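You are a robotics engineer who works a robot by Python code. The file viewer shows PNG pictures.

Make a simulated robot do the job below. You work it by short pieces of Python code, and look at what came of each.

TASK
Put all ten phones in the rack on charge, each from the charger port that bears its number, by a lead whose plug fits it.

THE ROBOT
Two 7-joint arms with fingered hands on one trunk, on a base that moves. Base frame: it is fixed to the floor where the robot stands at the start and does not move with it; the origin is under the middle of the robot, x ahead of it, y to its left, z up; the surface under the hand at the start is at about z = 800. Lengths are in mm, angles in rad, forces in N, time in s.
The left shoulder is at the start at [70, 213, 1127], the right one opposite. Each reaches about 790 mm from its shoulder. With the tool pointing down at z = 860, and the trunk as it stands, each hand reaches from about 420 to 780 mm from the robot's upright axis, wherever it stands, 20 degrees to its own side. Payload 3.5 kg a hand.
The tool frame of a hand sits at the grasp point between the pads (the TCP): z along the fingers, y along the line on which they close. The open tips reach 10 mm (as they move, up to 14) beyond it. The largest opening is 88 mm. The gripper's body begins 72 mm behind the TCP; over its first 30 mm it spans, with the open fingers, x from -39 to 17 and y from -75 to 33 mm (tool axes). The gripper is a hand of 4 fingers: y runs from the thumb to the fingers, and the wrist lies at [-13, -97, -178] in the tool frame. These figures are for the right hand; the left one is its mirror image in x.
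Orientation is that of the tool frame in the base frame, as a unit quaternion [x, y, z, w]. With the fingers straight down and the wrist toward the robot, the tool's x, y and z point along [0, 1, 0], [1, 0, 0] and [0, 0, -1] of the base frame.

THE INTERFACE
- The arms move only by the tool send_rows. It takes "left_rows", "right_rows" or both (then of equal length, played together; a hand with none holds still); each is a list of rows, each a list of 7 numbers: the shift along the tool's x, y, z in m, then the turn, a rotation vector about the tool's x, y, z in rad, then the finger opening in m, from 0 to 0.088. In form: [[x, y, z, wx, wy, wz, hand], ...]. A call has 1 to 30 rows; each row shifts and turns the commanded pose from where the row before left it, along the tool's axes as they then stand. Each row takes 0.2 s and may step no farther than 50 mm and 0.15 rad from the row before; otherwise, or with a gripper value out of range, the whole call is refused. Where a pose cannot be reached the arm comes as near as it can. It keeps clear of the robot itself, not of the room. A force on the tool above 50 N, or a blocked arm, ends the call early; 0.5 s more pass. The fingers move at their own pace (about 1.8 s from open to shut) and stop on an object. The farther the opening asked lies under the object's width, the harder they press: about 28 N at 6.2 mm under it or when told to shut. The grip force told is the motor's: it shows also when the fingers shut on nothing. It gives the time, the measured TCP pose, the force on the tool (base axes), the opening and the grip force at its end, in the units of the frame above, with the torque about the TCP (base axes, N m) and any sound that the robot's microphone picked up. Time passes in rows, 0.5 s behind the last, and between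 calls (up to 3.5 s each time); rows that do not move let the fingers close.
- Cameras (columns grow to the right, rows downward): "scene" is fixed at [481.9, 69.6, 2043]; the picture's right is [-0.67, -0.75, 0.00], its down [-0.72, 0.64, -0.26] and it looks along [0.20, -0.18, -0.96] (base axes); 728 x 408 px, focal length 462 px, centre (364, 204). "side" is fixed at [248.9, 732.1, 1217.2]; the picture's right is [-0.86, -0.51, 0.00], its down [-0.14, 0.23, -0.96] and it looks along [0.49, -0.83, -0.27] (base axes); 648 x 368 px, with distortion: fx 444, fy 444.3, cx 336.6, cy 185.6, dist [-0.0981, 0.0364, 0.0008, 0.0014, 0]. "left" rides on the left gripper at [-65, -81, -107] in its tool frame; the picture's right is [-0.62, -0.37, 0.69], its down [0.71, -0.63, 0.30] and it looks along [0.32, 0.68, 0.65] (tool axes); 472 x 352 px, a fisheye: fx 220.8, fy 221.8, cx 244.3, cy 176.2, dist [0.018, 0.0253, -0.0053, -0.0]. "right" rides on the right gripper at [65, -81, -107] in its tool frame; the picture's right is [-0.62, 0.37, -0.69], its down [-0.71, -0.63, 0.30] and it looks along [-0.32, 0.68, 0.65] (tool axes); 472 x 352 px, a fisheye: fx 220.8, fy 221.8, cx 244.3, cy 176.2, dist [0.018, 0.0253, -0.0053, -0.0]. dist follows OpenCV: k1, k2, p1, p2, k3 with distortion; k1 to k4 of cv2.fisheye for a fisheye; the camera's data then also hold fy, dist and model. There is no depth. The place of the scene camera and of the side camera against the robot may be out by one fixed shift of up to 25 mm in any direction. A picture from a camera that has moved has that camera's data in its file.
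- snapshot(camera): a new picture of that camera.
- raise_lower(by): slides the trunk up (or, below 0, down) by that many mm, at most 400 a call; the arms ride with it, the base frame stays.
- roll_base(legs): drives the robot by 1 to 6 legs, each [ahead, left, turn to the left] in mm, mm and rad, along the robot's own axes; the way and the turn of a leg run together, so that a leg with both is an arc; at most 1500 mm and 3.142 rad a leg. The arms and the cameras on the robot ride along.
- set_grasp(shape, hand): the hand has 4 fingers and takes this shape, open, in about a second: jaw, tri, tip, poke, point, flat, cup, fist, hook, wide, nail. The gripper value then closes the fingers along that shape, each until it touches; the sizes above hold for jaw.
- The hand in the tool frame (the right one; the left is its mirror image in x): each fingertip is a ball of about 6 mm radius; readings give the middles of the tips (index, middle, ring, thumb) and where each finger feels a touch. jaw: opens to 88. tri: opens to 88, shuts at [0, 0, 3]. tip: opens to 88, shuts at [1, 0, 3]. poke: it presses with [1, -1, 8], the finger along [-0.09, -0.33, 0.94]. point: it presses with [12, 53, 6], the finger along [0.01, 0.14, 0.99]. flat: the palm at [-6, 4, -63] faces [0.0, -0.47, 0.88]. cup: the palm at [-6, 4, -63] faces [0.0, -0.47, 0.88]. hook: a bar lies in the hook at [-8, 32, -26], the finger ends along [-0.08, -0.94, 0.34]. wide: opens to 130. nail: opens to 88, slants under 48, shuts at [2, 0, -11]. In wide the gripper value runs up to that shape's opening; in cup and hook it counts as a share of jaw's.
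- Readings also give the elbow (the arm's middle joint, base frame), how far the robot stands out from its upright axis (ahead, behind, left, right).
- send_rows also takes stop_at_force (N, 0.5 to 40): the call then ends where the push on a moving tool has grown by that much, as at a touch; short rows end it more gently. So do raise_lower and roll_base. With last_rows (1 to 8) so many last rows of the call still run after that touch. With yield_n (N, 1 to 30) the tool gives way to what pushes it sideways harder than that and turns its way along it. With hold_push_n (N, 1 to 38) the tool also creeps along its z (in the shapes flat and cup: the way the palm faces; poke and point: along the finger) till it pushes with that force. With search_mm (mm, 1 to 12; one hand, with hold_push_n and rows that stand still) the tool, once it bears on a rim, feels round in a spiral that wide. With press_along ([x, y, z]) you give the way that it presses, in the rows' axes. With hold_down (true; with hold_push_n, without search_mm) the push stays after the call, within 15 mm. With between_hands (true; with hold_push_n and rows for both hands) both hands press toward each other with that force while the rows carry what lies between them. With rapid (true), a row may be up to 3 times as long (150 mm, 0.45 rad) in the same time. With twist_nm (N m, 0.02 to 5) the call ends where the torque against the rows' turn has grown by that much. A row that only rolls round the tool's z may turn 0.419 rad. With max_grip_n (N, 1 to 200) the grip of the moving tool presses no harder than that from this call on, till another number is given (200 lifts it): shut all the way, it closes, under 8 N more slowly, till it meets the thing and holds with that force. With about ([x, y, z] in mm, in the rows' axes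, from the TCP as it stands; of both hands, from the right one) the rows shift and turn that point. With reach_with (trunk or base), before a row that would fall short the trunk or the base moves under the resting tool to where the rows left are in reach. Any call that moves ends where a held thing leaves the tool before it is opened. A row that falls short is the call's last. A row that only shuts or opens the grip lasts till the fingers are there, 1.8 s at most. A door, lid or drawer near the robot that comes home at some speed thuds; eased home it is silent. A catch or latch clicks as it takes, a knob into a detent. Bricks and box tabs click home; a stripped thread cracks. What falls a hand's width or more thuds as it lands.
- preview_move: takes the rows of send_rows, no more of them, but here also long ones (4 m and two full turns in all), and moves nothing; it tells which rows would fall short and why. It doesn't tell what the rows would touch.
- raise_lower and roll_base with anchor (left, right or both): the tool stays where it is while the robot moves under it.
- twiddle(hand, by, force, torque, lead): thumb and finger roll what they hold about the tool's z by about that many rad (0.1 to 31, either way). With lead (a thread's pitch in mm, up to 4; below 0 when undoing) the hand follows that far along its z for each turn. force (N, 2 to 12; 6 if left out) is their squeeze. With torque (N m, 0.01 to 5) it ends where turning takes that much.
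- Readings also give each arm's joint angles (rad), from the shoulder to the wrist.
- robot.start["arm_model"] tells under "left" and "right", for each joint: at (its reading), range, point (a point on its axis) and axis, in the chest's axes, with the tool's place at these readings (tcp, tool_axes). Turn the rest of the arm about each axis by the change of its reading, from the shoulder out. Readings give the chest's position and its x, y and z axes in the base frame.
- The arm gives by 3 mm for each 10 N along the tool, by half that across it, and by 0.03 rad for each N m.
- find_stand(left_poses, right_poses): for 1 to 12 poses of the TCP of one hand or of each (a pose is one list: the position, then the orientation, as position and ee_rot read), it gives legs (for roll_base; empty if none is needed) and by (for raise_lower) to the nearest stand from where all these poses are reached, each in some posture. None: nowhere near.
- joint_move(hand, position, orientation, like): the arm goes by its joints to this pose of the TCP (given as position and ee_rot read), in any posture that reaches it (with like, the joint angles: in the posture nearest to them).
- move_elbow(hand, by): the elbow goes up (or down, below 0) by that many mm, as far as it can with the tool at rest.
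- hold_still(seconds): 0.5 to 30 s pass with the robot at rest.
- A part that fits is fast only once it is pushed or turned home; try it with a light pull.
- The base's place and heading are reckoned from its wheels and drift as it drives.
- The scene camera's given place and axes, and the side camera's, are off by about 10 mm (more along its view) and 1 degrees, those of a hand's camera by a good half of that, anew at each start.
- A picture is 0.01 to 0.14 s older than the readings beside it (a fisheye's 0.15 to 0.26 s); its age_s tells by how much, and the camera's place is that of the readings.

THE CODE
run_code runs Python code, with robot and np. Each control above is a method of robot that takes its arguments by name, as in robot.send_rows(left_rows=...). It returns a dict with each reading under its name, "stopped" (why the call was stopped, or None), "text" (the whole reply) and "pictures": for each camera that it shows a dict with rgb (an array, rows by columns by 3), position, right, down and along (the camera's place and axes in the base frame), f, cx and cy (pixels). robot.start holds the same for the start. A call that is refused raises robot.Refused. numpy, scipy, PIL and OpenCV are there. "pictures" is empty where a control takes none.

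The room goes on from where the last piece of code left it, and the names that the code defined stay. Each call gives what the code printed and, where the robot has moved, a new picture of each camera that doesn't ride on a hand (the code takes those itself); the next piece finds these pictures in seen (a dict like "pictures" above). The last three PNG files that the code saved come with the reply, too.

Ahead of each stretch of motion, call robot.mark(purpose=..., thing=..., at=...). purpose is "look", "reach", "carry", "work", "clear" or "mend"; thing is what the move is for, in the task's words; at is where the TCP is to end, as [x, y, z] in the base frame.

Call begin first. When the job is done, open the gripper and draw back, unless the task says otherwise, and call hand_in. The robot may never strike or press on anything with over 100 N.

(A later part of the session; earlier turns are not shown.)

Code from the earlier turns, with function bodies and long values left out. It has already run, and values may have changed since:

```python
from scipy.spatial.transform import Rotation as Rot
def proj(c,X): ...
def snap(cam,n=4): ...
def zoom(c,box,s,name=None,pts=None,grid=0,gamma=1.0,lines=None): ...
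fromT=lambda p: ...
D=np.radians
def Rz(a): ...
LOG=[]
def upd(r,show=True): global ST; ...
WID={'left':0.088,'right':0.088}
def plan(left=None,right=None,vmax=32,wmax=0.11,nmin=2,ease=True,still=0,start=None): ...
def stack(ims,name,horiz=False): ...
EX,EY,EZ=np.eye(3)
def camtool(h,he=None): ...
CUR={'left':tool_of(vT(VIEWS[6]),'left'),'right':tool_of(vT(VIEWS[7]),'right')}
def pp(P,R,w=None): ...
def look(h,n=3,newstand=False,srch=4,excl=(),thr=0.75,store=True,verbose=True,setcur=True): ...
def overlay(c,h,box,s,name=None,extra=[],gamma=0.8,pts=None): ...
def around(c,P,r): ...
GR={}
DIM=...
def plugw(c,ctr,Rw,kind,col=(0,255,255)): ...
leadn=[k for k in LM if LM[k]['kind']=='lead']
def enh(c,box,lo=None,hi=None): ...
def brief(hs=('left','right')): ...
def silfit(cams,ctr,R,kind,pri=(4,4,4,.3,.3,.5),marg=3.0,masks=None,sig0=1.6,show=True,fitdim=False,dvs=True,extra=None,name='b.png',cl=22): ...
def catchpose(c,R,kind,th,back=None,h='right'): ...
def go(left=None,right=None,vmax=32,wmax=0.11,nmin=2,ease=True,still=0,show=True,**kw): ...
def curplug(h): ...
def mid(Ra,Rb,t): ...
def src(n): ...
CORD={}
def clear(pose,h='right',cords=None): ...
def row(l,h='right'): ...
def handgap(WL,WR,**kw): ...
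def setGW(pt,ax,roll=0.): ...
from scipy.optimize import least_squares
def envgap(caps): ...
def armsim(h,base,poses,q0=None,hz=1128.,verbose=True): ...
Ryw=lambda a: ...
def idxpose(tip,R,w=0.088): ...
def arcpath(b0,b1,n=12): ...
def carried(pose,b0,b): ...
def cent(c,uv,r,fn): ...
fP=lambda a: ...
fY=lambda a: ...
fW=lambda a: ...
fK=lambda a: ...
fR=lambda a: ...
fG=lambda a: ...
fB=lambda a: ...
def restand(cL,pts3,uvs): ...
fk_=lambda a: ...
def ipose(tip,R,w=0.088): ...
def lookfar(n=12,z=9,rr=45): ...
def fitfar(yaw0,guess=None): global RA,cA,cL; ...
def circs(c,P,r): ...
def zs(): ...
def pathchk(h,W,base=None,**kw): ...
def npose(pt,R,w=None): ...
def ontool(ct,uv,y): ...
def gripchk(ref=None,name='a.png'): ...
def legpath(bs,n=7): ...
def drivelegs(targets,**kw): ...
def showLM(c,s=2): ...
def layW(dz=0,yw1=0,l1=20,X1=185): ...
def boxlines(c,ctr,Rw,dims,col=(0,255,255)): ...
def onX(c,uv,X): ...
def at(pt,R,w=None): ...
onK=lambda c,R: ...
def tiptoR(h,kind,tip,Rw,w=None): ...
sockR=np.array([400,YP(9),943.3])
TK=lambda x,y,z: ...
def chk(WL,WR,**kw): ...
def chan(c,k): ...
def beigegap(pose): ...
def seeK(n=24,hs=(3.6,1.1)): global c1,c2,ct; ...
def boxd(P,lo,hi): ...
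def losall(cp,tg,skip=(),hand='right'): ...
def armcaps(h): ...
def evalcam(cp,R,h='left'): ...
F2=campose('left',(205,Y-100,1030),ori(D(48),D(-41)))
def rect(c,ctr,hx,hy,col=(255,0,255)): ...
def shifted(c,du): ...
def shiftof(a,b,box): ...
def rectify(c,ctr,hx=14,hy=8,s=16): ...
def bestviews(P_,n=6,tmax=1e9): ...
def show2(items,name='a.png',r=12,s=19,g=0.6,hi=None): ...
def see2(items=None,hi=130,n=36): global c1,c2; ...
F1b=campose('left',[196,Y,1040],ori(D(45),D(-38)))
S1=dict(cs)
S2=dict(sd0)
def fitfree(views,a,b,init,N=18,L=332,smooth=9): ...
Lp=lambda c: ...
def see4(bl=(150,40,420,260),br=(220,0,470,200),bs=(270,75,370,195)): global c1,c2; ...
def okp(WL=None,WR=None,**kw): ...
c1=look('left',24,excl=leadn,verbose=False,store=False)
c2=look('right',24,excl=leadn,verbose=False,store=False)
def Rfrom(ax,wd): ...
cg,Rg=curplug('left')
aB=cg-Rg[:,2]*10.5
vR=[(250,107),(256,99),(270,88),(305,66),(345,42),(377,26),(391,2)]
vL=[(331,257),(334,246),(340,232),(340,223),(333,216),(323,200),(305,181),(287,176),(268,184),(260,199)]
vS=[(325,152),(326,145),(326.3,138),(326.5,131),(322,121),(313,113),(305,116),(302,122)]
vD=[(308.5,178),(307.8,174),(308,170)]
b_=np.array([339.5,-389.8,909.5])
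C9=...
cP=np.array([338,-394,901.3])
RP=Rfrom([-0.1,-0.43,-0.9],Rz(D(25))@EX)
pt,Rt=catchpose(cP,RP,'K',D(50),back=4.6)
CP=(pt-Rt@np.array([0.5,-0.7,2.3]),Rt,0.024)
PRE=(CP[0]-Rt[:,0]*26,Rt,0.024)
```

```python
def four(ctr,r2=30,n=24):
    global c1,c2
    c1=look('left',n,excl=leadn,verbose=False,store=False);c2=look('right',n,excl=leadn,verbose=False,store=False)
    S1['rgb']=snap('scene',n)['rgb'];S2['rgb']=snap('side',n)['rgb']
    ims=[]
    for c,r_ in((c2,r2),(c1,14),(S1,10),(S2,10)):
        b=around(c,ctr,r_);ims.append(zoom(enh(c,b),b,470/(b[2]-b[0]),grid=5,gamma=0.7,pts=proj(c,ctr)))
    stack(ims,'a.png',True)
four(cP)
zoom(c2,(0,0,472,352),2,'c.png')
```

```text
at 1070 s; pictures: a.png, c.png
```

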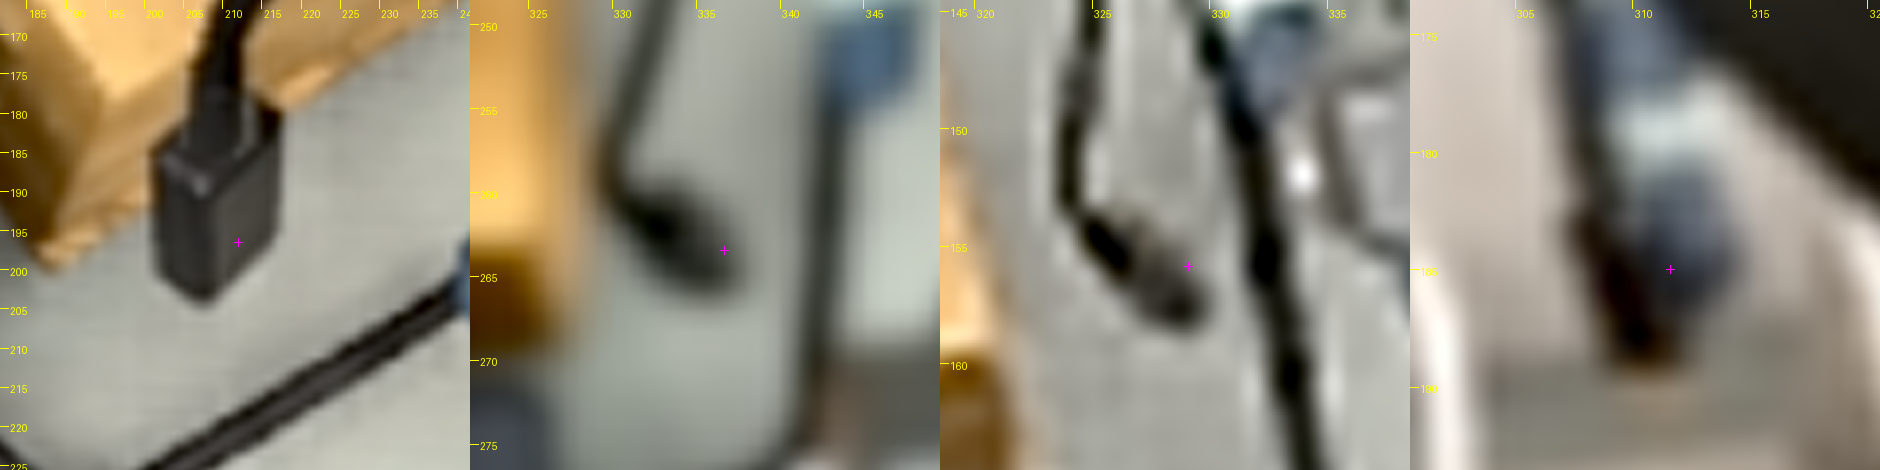

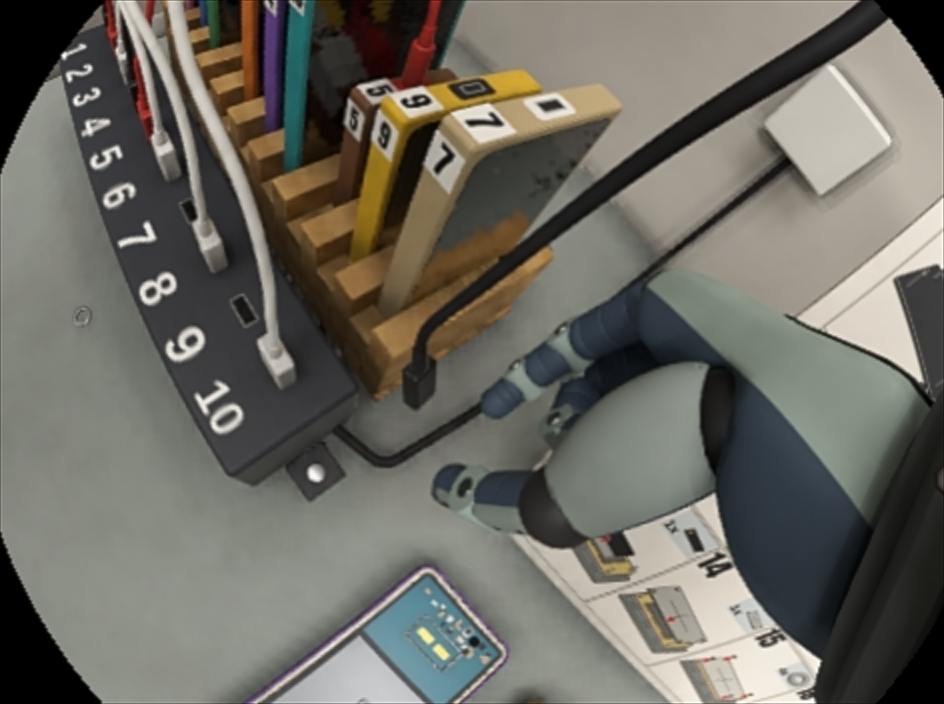

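```python
hx,hy,hz=np.array(DIM['K'][0])/2
def fitbox(c,obs,others,c0,R0,pri=(5,5,5,.4,.4,.8)):
    def un(q): return c0+q[:3],R0@Rot.from_rotvec(q[3:6]).as_matrix()
    def f(q):
        c_,R_=un(q);rs=[(proj(c,c_+R_@(np.array(s)*[hx,hy,hz]))[0]-uv)/0.5 for s,uv in obs]
        rs+=[(proj(cc,c_+R_@(np.array(s)*[hx,hy,hz]))[0]-uv)/sg for cc,s,uv,sg in others]
        return np.concatenate(rs+[q/np.array(pri)])
    s=least_squares(f,np.zeros(6));c_,R_=un(s.x);print('ctr',c_,'axis',R_[:,2],'wd',R_[:,1],'az',np.degrees(np.arctan2(R_[1,1],R_[0,1])).round(),'cost',round(s.cost,1),'sd',np.sqrt(np.diag(np.linalg.inv(s.jac.T@s.jac))).round(2));return c_,R_
# camera position in plug frame
print(RP.T@(c2['position']-cP))
obs=[((-1,-1,-1),(207.3,189.5)),((1,-1,-1),(201,185)),((-1,1,-1),(217.5,180.5)),((-1,-1,1),(207.5,204.5)),((1,-1,1),(201.7,200)),((-1,1,1),(217,195.5))]
oth=[(c1,(0,0,0),(334,262.8),0.7),(S1,(0,0,0),(327.2,156),0.5),(S2,(0,0,1),(310.5,188.8),0.7)]
cP,RP=fitbox(c2,obs,oth,cP,RP)
cP2,RP2=silfit([(c2,1.0),(c1,0.7),(S1,0.6)],cP,RP,'K',cl=6,dvs=0.4,pri=(2,2,2,.1,.1,.15))
```

```text
[ -38.78  -79.21 -108.84]
ctr [ 340.54 -389.32  896.94] axis [ 0.01 -0.32 -0.95] wd [ 0.99  0.15 -0.04] az 9.0 cost 7.5 sd [0.55 0.21 1.52 0.02 0.02 0.03]
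ctr [ 340.41 -389.35  897.08] axis [-0.02 -0.35 -0.94] width dir [ 0.98  0.17 -0.09] 
 q [-0.05 -0.14 -0.12] [ 1.86 -1.57 -2.12] sd [0.5  0.54 1.12] [0.79 0.61 1.1 ] dim [ 5.8 10.2 19.2] px [ 0.04 -0.    0.09  0.03 -0.2   0.1 ] cost 73.4
at 1070 s; pictures: b.png
```

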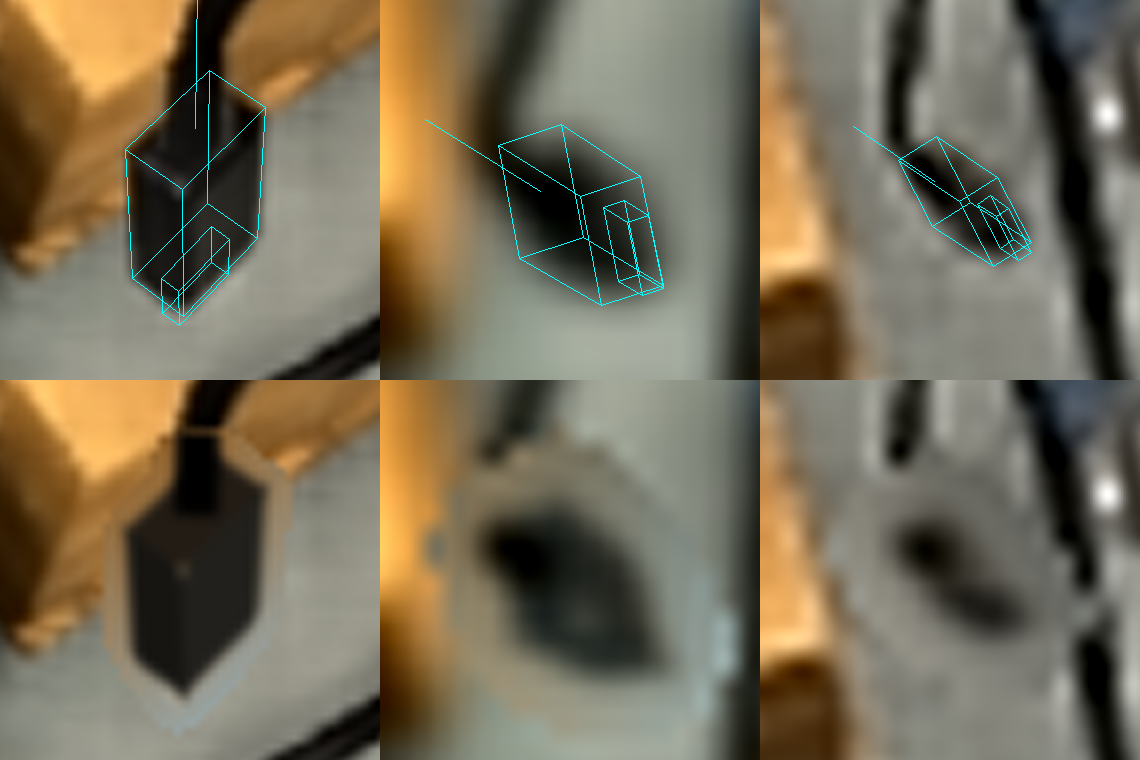

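```python
cP=cP2+np.array([-0.2,0,0.7]);RP=RP2
pt,Rt=catchpose(cP,RP,'K',D(52),back=4.6)
CP=(pt-Rt@np.array([0.5,-0.7,2.3]),Rt,0.022)
print(CP[0],Rt.round(2),clear(CP,'right',{9:C9+[1,2,-3]}))
MIDW=(CP[0]-Rt[:,0]*13,Rt,0.022)
r=go(right=[MIDW,CP],vmax=8,wmax=0.09,still=3)
```

```text
[ 341.37 -388.74  904.05] [[-0.14  0.98 -0.13]
 [ 0.94  0.17  0.29]
 [ 0.31 -0.09 -0.95]] {9: (4, 0, [340, -388, 906])}
t 1072.1 stopped: None []
  right T [ 341.8 -388.   907.8] F [0.  0.1 0.2] w 22.7 g 0.1 q [ 1.92  0.3   0.92  1.3   0.54 -0.16 -0.45]
at 1072 s; pictures: scene, side
```

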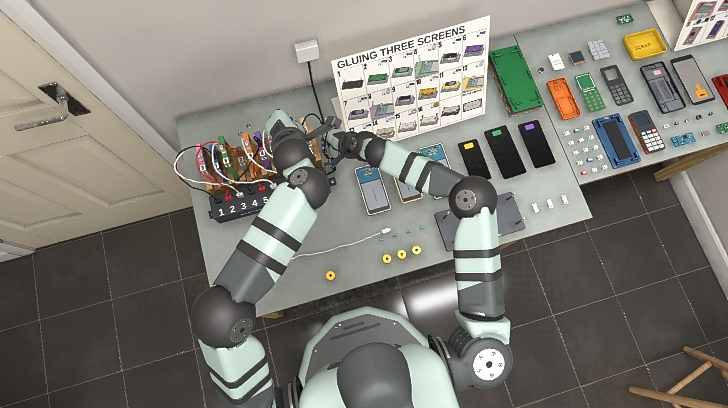

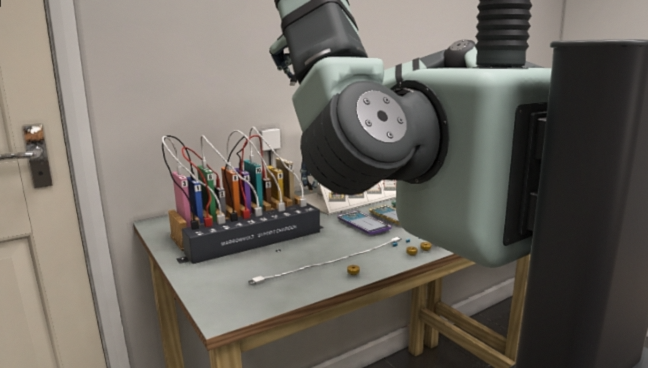

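```python
four(cP)
cR=c2;cL=c1
b=around(c2,cP,26)
stack([zoom(enh(c2,b),b,14,grid=5,gamma=0.7),overlay(enh(c2,b),'right',b,14,extra=plugw(c2,cP,RP,'K'),gamma=0.7)],'c.png',True)
print(row(LOG[-1]))
```

```text
1072.1 z  907.8 xy[ 861.7 -193.1] F[0.  0.1 0.2] g  0.1 w 22.7 I[-0.4, 17.2, 2.7] T[-0.1, -17.8, 3.1] tcNoneNone
at 1072 s; pictures: a.png, c.png
```

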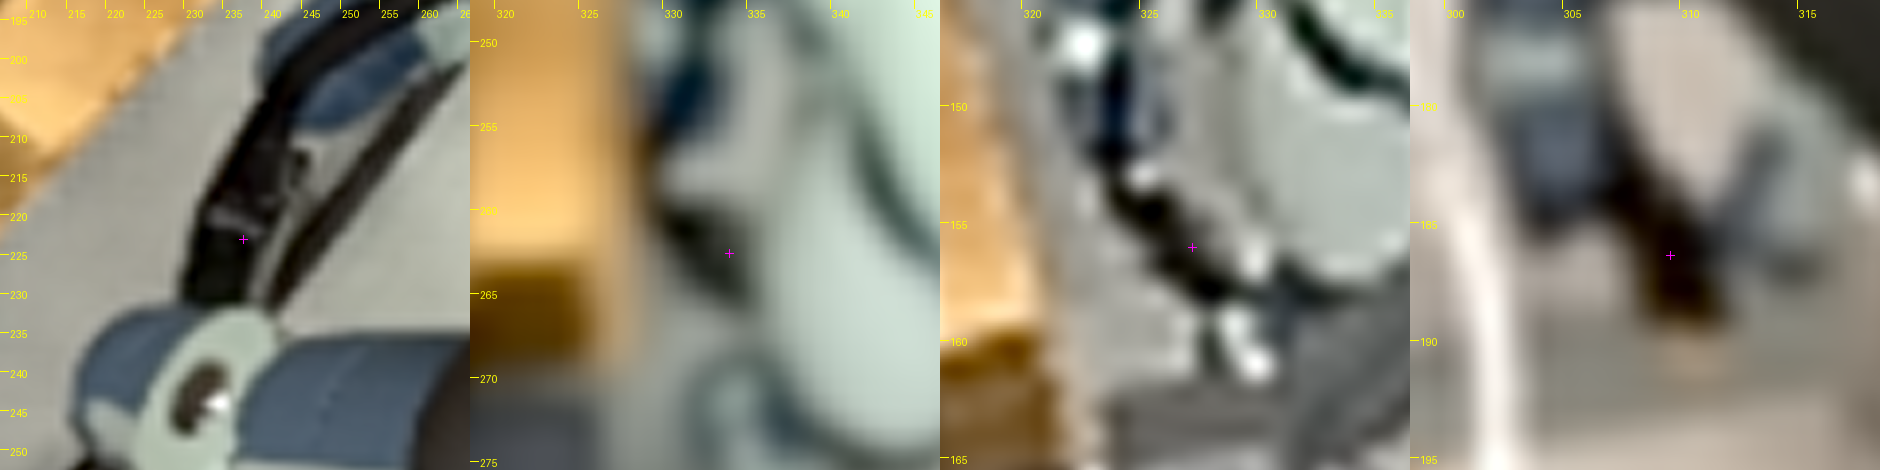

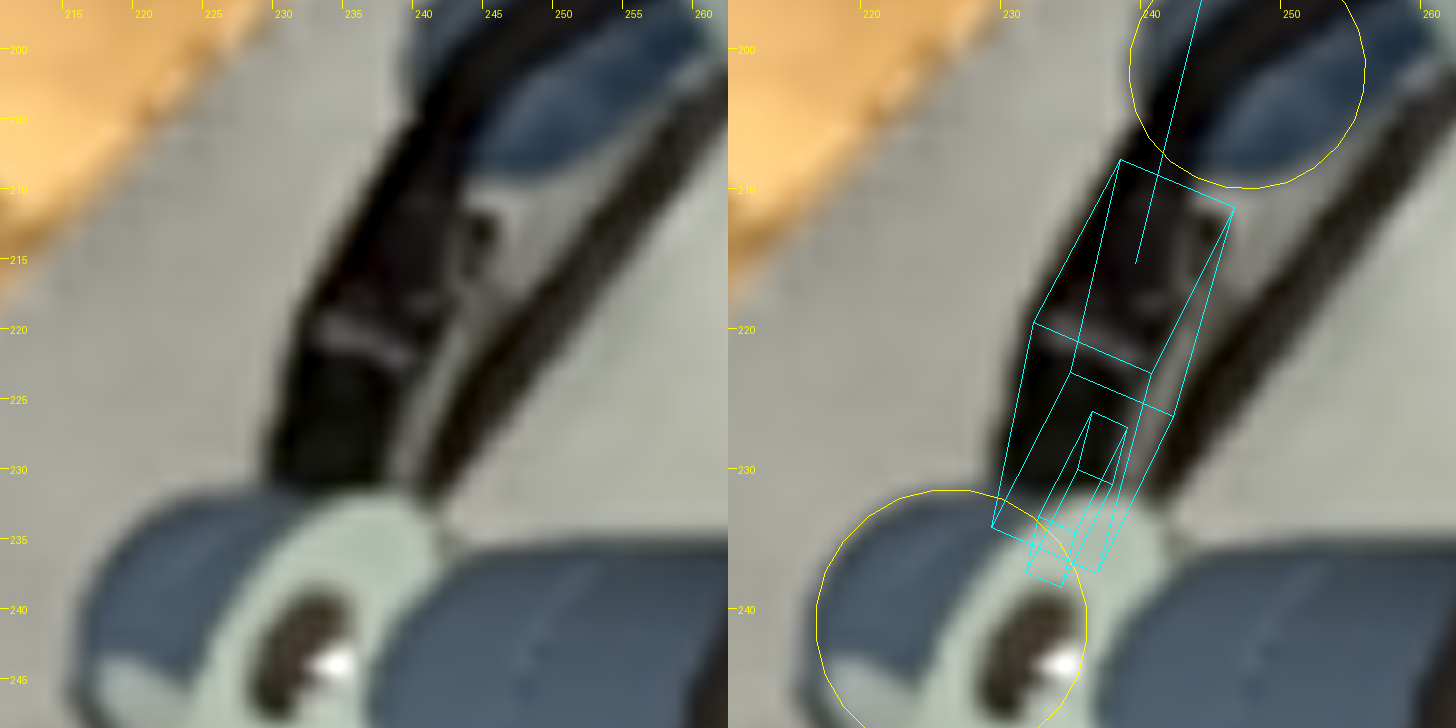

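```python
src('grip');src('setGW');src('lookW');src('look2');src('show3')
p,R=CUR['right'];print(R.T@(cP-4.6*RP[:,2]-p))
r=robot.send_rows(right_rows=[[0.0003,0,0,0,0,0,0.015],[0,0,0,0,0,0,0.0],[0,0,0,0,0,0,0.0],[0,0,0,0,0,0,0.0]],max_grip_n=6);upd(r,False);WID['right']=0.0;CUR['right']=(p+R[:,0]*0.3,R)
brief(['right']);print(row(LOG[-1]))
four(cP,r2=24)
```

```text
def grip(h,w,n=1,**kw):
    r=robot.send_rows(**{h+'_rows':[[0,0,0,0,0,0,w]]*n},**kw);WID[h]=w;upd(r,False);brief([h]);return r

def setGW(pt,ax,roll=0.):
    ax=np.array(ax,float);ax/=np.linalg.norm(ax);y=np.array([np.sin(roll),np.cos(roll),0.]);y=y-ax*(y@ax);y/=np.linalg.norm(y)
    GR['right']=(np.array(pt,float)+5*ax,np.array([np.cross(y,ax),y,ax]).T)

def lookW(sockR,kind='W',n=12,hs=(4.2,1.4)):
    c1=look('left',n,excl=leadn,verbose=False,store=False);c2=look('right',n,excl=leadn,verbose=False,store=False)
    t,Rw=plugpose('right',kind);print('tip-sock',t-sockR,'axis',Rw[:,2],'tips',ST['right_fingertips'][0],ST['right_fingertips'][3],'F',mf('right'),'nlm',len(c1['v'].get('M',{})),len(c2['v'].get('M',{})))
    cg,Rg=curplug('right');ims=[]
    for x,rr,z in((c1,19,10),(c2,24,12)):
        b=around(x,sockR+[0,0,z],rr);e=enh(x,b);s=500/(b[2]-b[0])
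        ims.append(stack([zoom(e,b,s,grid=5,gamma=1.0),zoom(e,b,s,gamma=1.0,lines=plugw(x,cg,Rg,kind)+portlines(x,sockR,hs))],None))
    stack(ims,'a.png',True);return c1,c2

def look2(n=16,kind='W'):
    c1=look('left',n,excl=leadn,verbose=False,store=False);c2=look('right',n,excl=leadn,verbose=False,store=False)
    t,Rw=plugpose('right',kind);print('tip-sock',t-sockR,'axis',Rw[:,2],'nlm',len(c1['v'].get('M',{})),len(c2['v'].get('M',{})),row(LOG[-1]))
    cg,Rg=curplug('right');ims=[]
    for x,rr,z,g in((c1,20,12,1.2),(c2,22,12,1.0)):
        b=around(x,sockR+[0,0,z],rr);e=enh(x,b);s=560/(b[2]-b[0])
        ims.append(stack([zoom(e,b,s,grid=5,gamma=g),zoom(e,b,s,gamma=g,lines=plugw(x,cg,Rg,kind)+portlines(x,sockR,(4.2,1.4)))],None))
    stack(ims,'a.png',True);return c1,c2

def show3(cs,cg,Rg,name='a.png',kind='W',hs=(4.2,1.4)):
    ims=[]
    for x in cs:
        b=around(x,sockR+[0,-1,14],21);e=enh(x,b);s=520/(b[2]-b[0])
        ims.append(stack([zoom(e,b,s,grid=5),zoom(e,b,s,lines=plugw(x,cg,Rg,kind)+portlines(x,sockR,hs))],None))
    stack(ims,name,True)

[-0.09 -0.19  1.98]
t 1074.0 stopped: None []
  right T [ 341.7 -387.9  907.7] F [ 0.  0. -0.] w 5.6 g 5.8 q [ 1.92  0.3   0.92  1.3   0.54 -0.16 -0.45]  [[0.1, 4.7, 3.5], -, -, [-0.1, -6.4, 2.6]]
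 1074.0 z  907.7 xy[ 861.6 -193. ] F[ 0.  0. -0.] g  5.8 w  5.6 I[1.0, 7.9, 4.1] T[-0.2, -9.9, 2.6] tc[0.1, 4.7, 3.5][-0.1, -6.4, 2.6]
at 1074 s; pictures: scene, side, a.png
```

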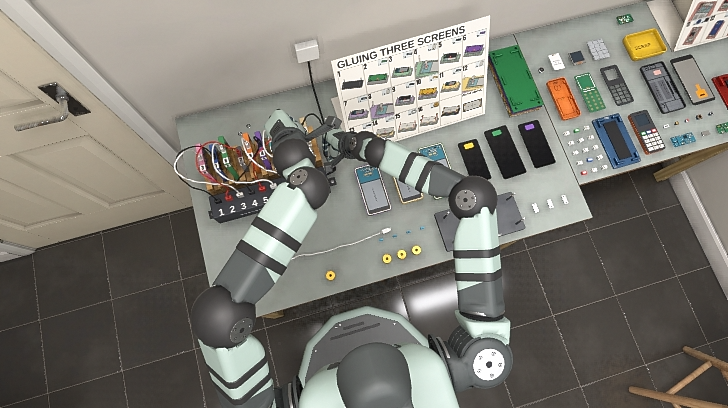

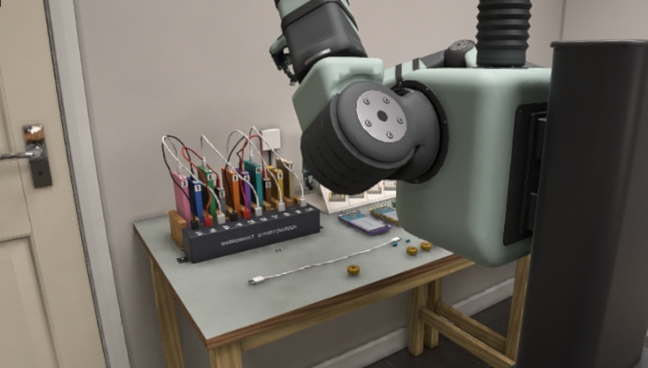

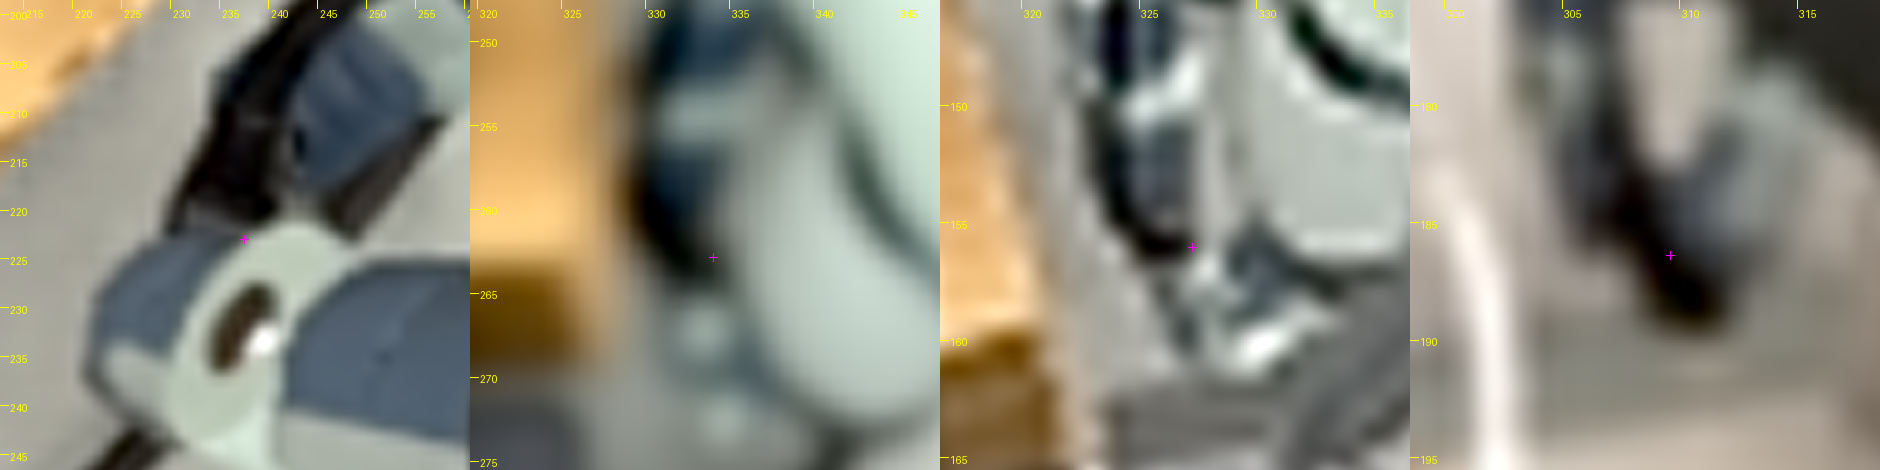

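```python
c2=look('right',50,excl=leadn,verbose=False,store=False)
p,R=CUR['right']
GR['right']=(R.T@(cP-p)+[0.6,-0.7,0.3],R.T@RP);print(GR['right'])
b=(222,200,254,230);cg,Rg=curplug('right')
stack([zoom(enh(c2,b,lo=0,hi=75),b,24,grid=5),zoom(enh(c2,b,lo=0,hi=110),b,24,lines=plugw(c2,cg,Rg,'K'))],'a.png',True)
b=around(S2,cP,9)
stack([zoom(enh(S2,b),b,30,grid=5),overlay(enh(S2,b),'right',b,30,extra=plugw(S2,cg,Rg,'K'),gamma=1)],'b.png',True)
zoom(c2,(0,0,472,352),2,'c.png')
```

```text
(array([-2.14, -0.86,  5.99]), array([[ 0.79,  0.  , -0.61],
       [-0.  ,  1.  ,  0.  ],
       [ 0.61, -0.  ,  0.79]]))
at 1074 s; pictures: a.png, b.png, c.png
```

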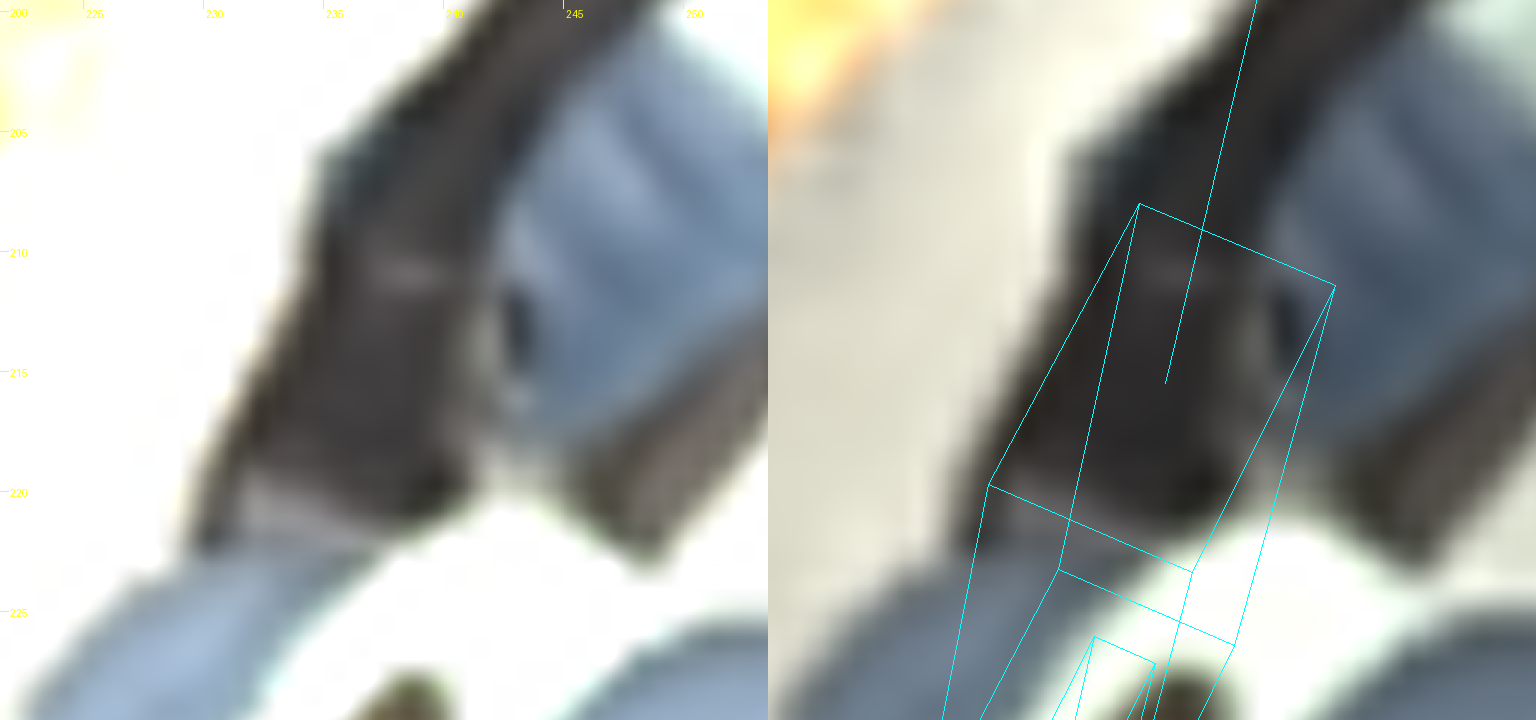

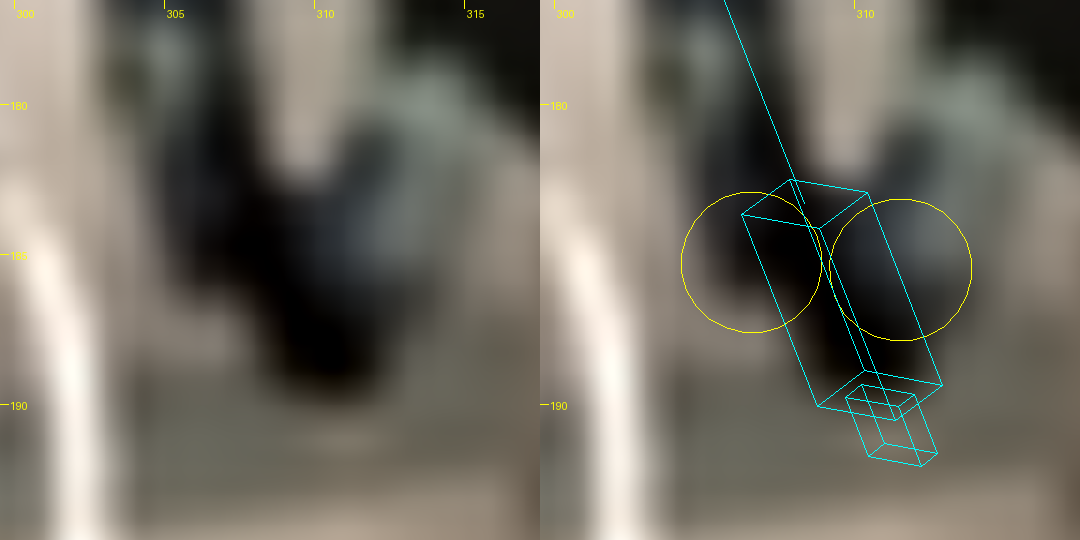

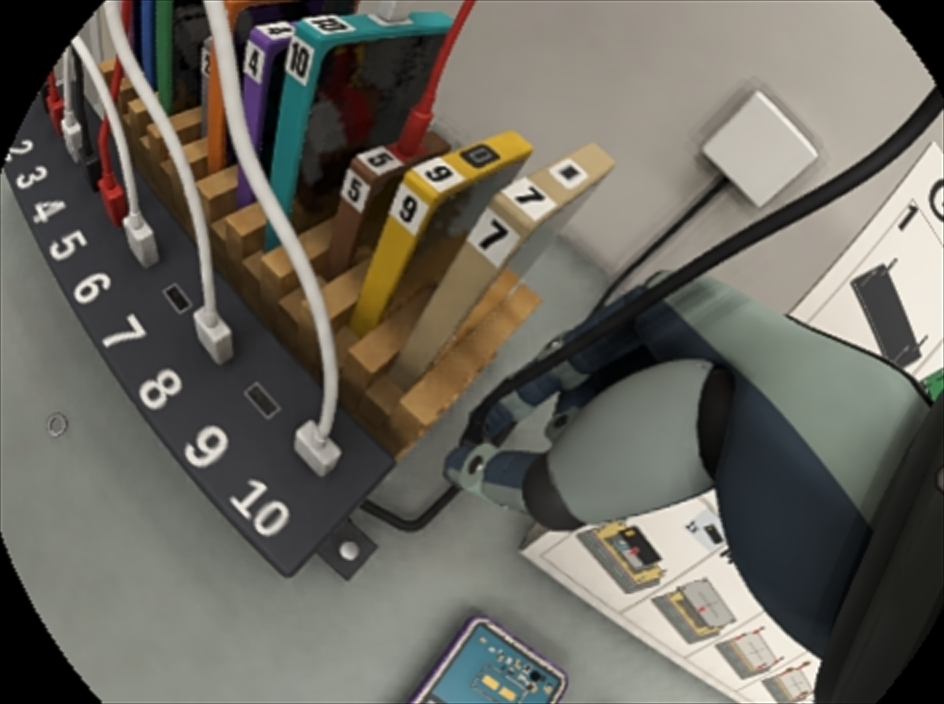

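```python
setGW((1.7,-0.9,2.9),(-0.66,0,0.75),0.);GR['right']=(GR['right'][0]-0.4*GR['right'][1][:,2],GR['right'][1])
b=(222,200,254,230);cg,Rg=curplug('right')
i1=zoom(enh(c2,b,lo=0,hi=110),b,16,lines=plugw(c2,cg,Rg,'K'))
b=around(c2,sockR,16)
print(len(c2['v'].get('M',{})))
stack([i1,zoom(enh(c2,b),b,18,grid=5,gamma=0.7),zoom(enh(c2,b),b,18,gamma=0.7,lines=rect(c2,sockR,8.2,4.15)+rect(c2,sockR,3.6,1.1)+rect(c2,sockR,31,6.4,(0,255,0)))],'a.png',True)
print(F1b[0],F2[0],sockR)
TKp=TK(400,-319,950);print(TKp[0],TKp[1].round(2))
for z in(950,944,937.5): print(z,beigegap(TK(400,-319,z)))
```

```text
13
[ 266.14 -270.88  916.23] [ 277.27 -371.59  907.18] [ 400.   -319.97  943.3 ]
[ 400.9  -322.19  971.25] [[ 0.    1.    0.  ]
 [ 0.75  0.    0.66]
 [ 0.66  0.   -0.75]]
950 (np.float64(10.1), 10)
944 (np.float64(4.2), 10)
937.5 (np.float64(-1.9), 10)
at 1074 s; pictures: a.png
```

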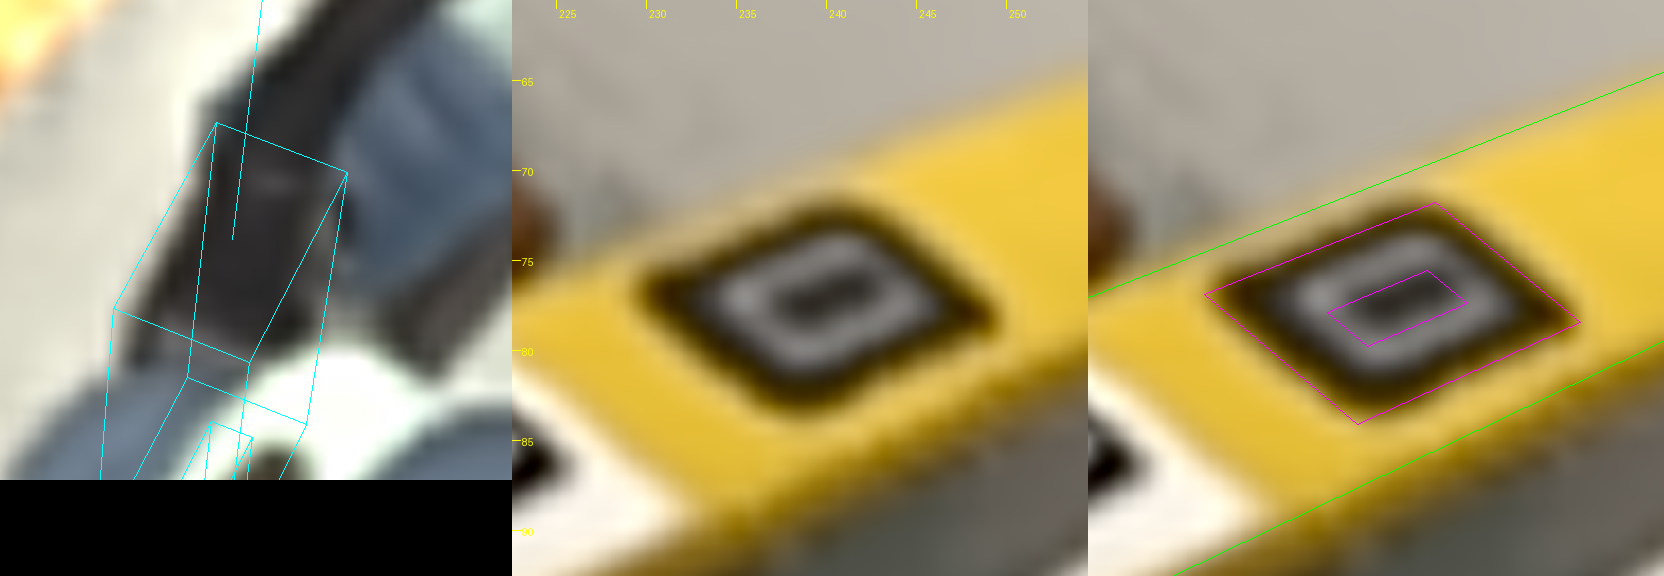

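```python
setGW((1.35,-0.9,2.8),(-0.645,0,0.765),0.);GR['right']=(GR['right'][0]-0.4*GR['right'][1][:,2],GR['right'][1])
Y=sockR[1]
Hv=TK(400,Y,sockR[2]+6);R0=CUR['right'][1]
WR=[pp([341,-390,945],mid(R0,Hv[1],0.35)),pp([358,-382,990],mid(R0,Hv[1],0.75)),pp([390,-343,999],Hv[1]),pp([399,-323,985],Hv[1]),Hv]
RL0=CUR['left'][1]
WL=[pp([285,-295,1160],mid(RL0,F1b[1],0.3)),pp([262,-270,1100],mid(RL0,F1b[1],0.6)),pp([258,-268,1010],mid(RL0,F1b[1],0.9)),pp([262,-270,950],F1b[1]),F1b]
chk(WL,WR);print(okp(WL,WR))
st={h:(*CUR[h],WID[h]) for h in CUR};rows,trj=plan(WL,WR,start=st)
for i in range(len(trj['left'][0])):
    Pr=(trj['right'][0][i],trj['right'][1][i].as_matrix());print(i,beigegap(Pr),'Rcam',(Pr[0]+Pr[1]@camtool('right')['position']).round())
```

```text
0 L [ 308. -338. 1176.] R [ 340. -387.  900.] d 281 gap 114 {} {}
1 L [ 302. -326. 1174.] R [ 340. -389.  912.] d 272 gap 106 {} {}
2 L [ 291. -305. 1167.] R [ 340. -390.  933.] d 253 gap 94 {} {}
3 L [ 279. -288. 1152.] R [ 343. -389.  956.] d 229 gap 87 {} {}
4 L [ 268. -275. 1125.] R [ 350. -386.  979.] d 201 gap 87 {} {}
5 L [ 262. -270. 1096.] R [ 359. -381.  991.] d 181 gap 95 {} {}
6 L [ 260. -269. 1067.] R [ 370. -370.  995.] d 166 gap 92 {} {}
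7 L [ 258. -268. 1037.] R [ 382. -355.  998.] d 156 gap 84 {} {}
8 L [ 258. -268. 1007.] R [ 391. -342.  999.] d 152 gap 84 {} {}
9 L [ 259. -269.  978.] R [ 396. -330.  994.] d 150 gap 86 {} {}
10 L [ 262. -270.  948.] R [ 399. -323.  984.] d 151 gap 89 {} {}
11 L [ 265. -272.  925.] R [ 400. -321.  974.] d 151 gap 92 {} {}
12 L [ 267. -273.  913.] R [ 400. -320.  968.] d 151 gap 92 {} {}
True
0 (np.float64(23.5), 4) Rcam [ 268. -373. 1028.]
1 (np.float64(25.7), 4) Rcam [ 268. -377. 1040.]
2 (np.float64(28.5), 3) Rcam [ 268. -384. 1061.]
3 (np.float64(27.9), 3) Rcam [ 269. -390. 1083.]
4 (np.float64(28.6), 3) Rcam [ 275. -393. 1105.]
5 (np.float64(32.8), 3) Rcam [ 283. -394. 1116.]
6 (np.float64(30.9), 3) Rcam [ 293. -386. 1120.]
7 (np.float64(30.6), 3) Rcam [ 304. -374. 1122.]
8 (np.float64(31.6), 0) Rcam [ 312. -363. 1122.]
9 (np.float64(28.9), 0) Rcam [ 317. -351. 1117.]
10 (np.float64(24.7), 0) Rcam [ 321. -344. 1107.]
11 (np.float64(16.7), 10) Rcam [ 321. -342. 1097.]
12 (np.float64(10.4), 10) Rcam [ 322. -341. 1091.]
at 1074 s; pictures: scene, side
```

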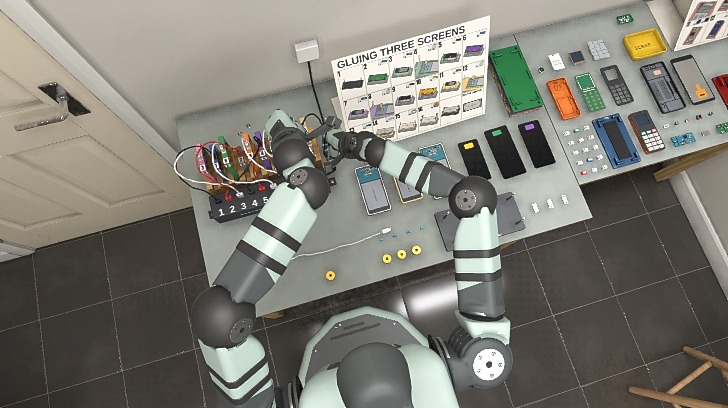

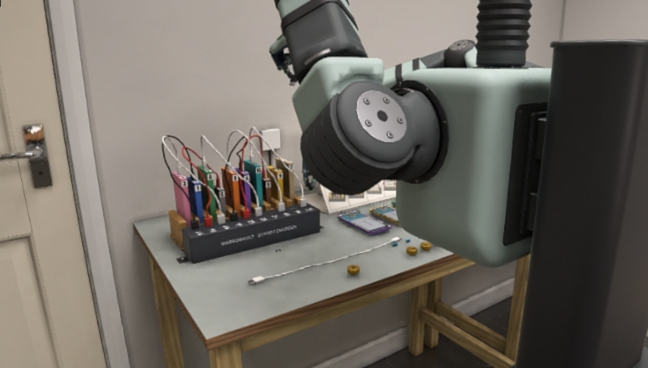

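```python
robot.mark(purpose='carry',thing='small plug of the black lead to the socket of phone 9',at=fromT(Hv[0]).tolist())
r=go(WL,WR,vmax=24,still=2)
print(row(LOG[-1]));print(row(LOG[-1],'left'))
```

```text
t 1078.2 stopped: None []
  left T [ 266.4 -269.6  917.2] F [-0.  -0.2 -0.2] w 7.5 g 5.5 q [2.12 0.13 0.8  1.97 0.99 0.59 1.21]  [[0.3, 7.6, 3.9], -, -, [0.3, -8.8, 2.8]]
  right T [ 402.7 -321.7  974.9] F [ 0.   0.1 -0.3] w 5.6 g 5.7 q [ 1.82  0.25  1.07  1.07  0.38 -0.16 -0.21]  [[0.1, 4.9, 3.8], -, -, [0.3, -6.4, 2.9]]
 1078.2 z  974.9 xy[ 946.4 -162.9] F[ 0.   0.1 -0.3] g  5.7 w  5.6 I[1.0, 7.9, 4.1] T[-0.2, -9.9, 2.6] tc[0.1, 4.9, 3.8][0.3, -6.4, 2.9]
 1078.2 z  917.2 xy[850.2 -53.2] F[-0.  -0.2 -0.2] g  5.5 w  7.5 I[0.5, 11.2, 3.8] T[1.2, -11.7, 3.5] tc[0.3, 7.6, 3.9][0.3, -8.8, 2.8]
at 1078 s; pictures: scene, side
```

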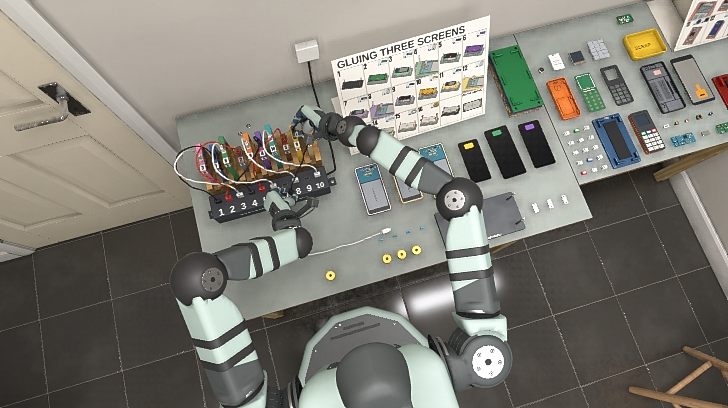

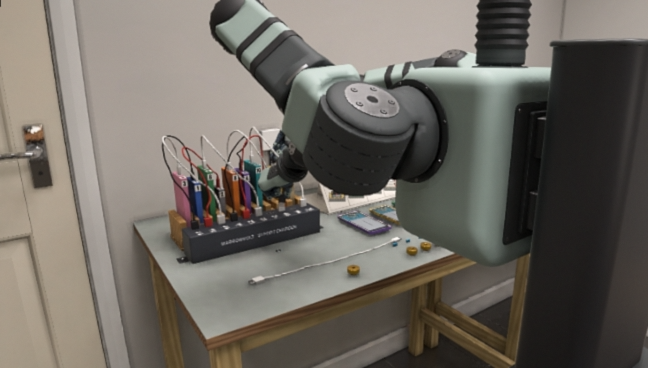

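```python
seeK(n=36)
b=(0,0,472,352)
stack([zoom(c1,b,2),zoom(c2,b,2)],'c.png',True)
```

```text
tip-sock [1.7  0.33 6.94] [ 0. -0. -1.] nlm 12 6  1078.2 z  974.9 xy[ 946.4 -162.9] F[ 0.   0.1 -0.3] g  5.7 w  5.6 I[1.0, 7.9, 4.1] T[-0.2, -9.9, 2.6] tc[0.1, 4.9, 3.8][0.3, -6.4, 2.9]
at 1078 s; pictures: a.png, b.png, c.png
```

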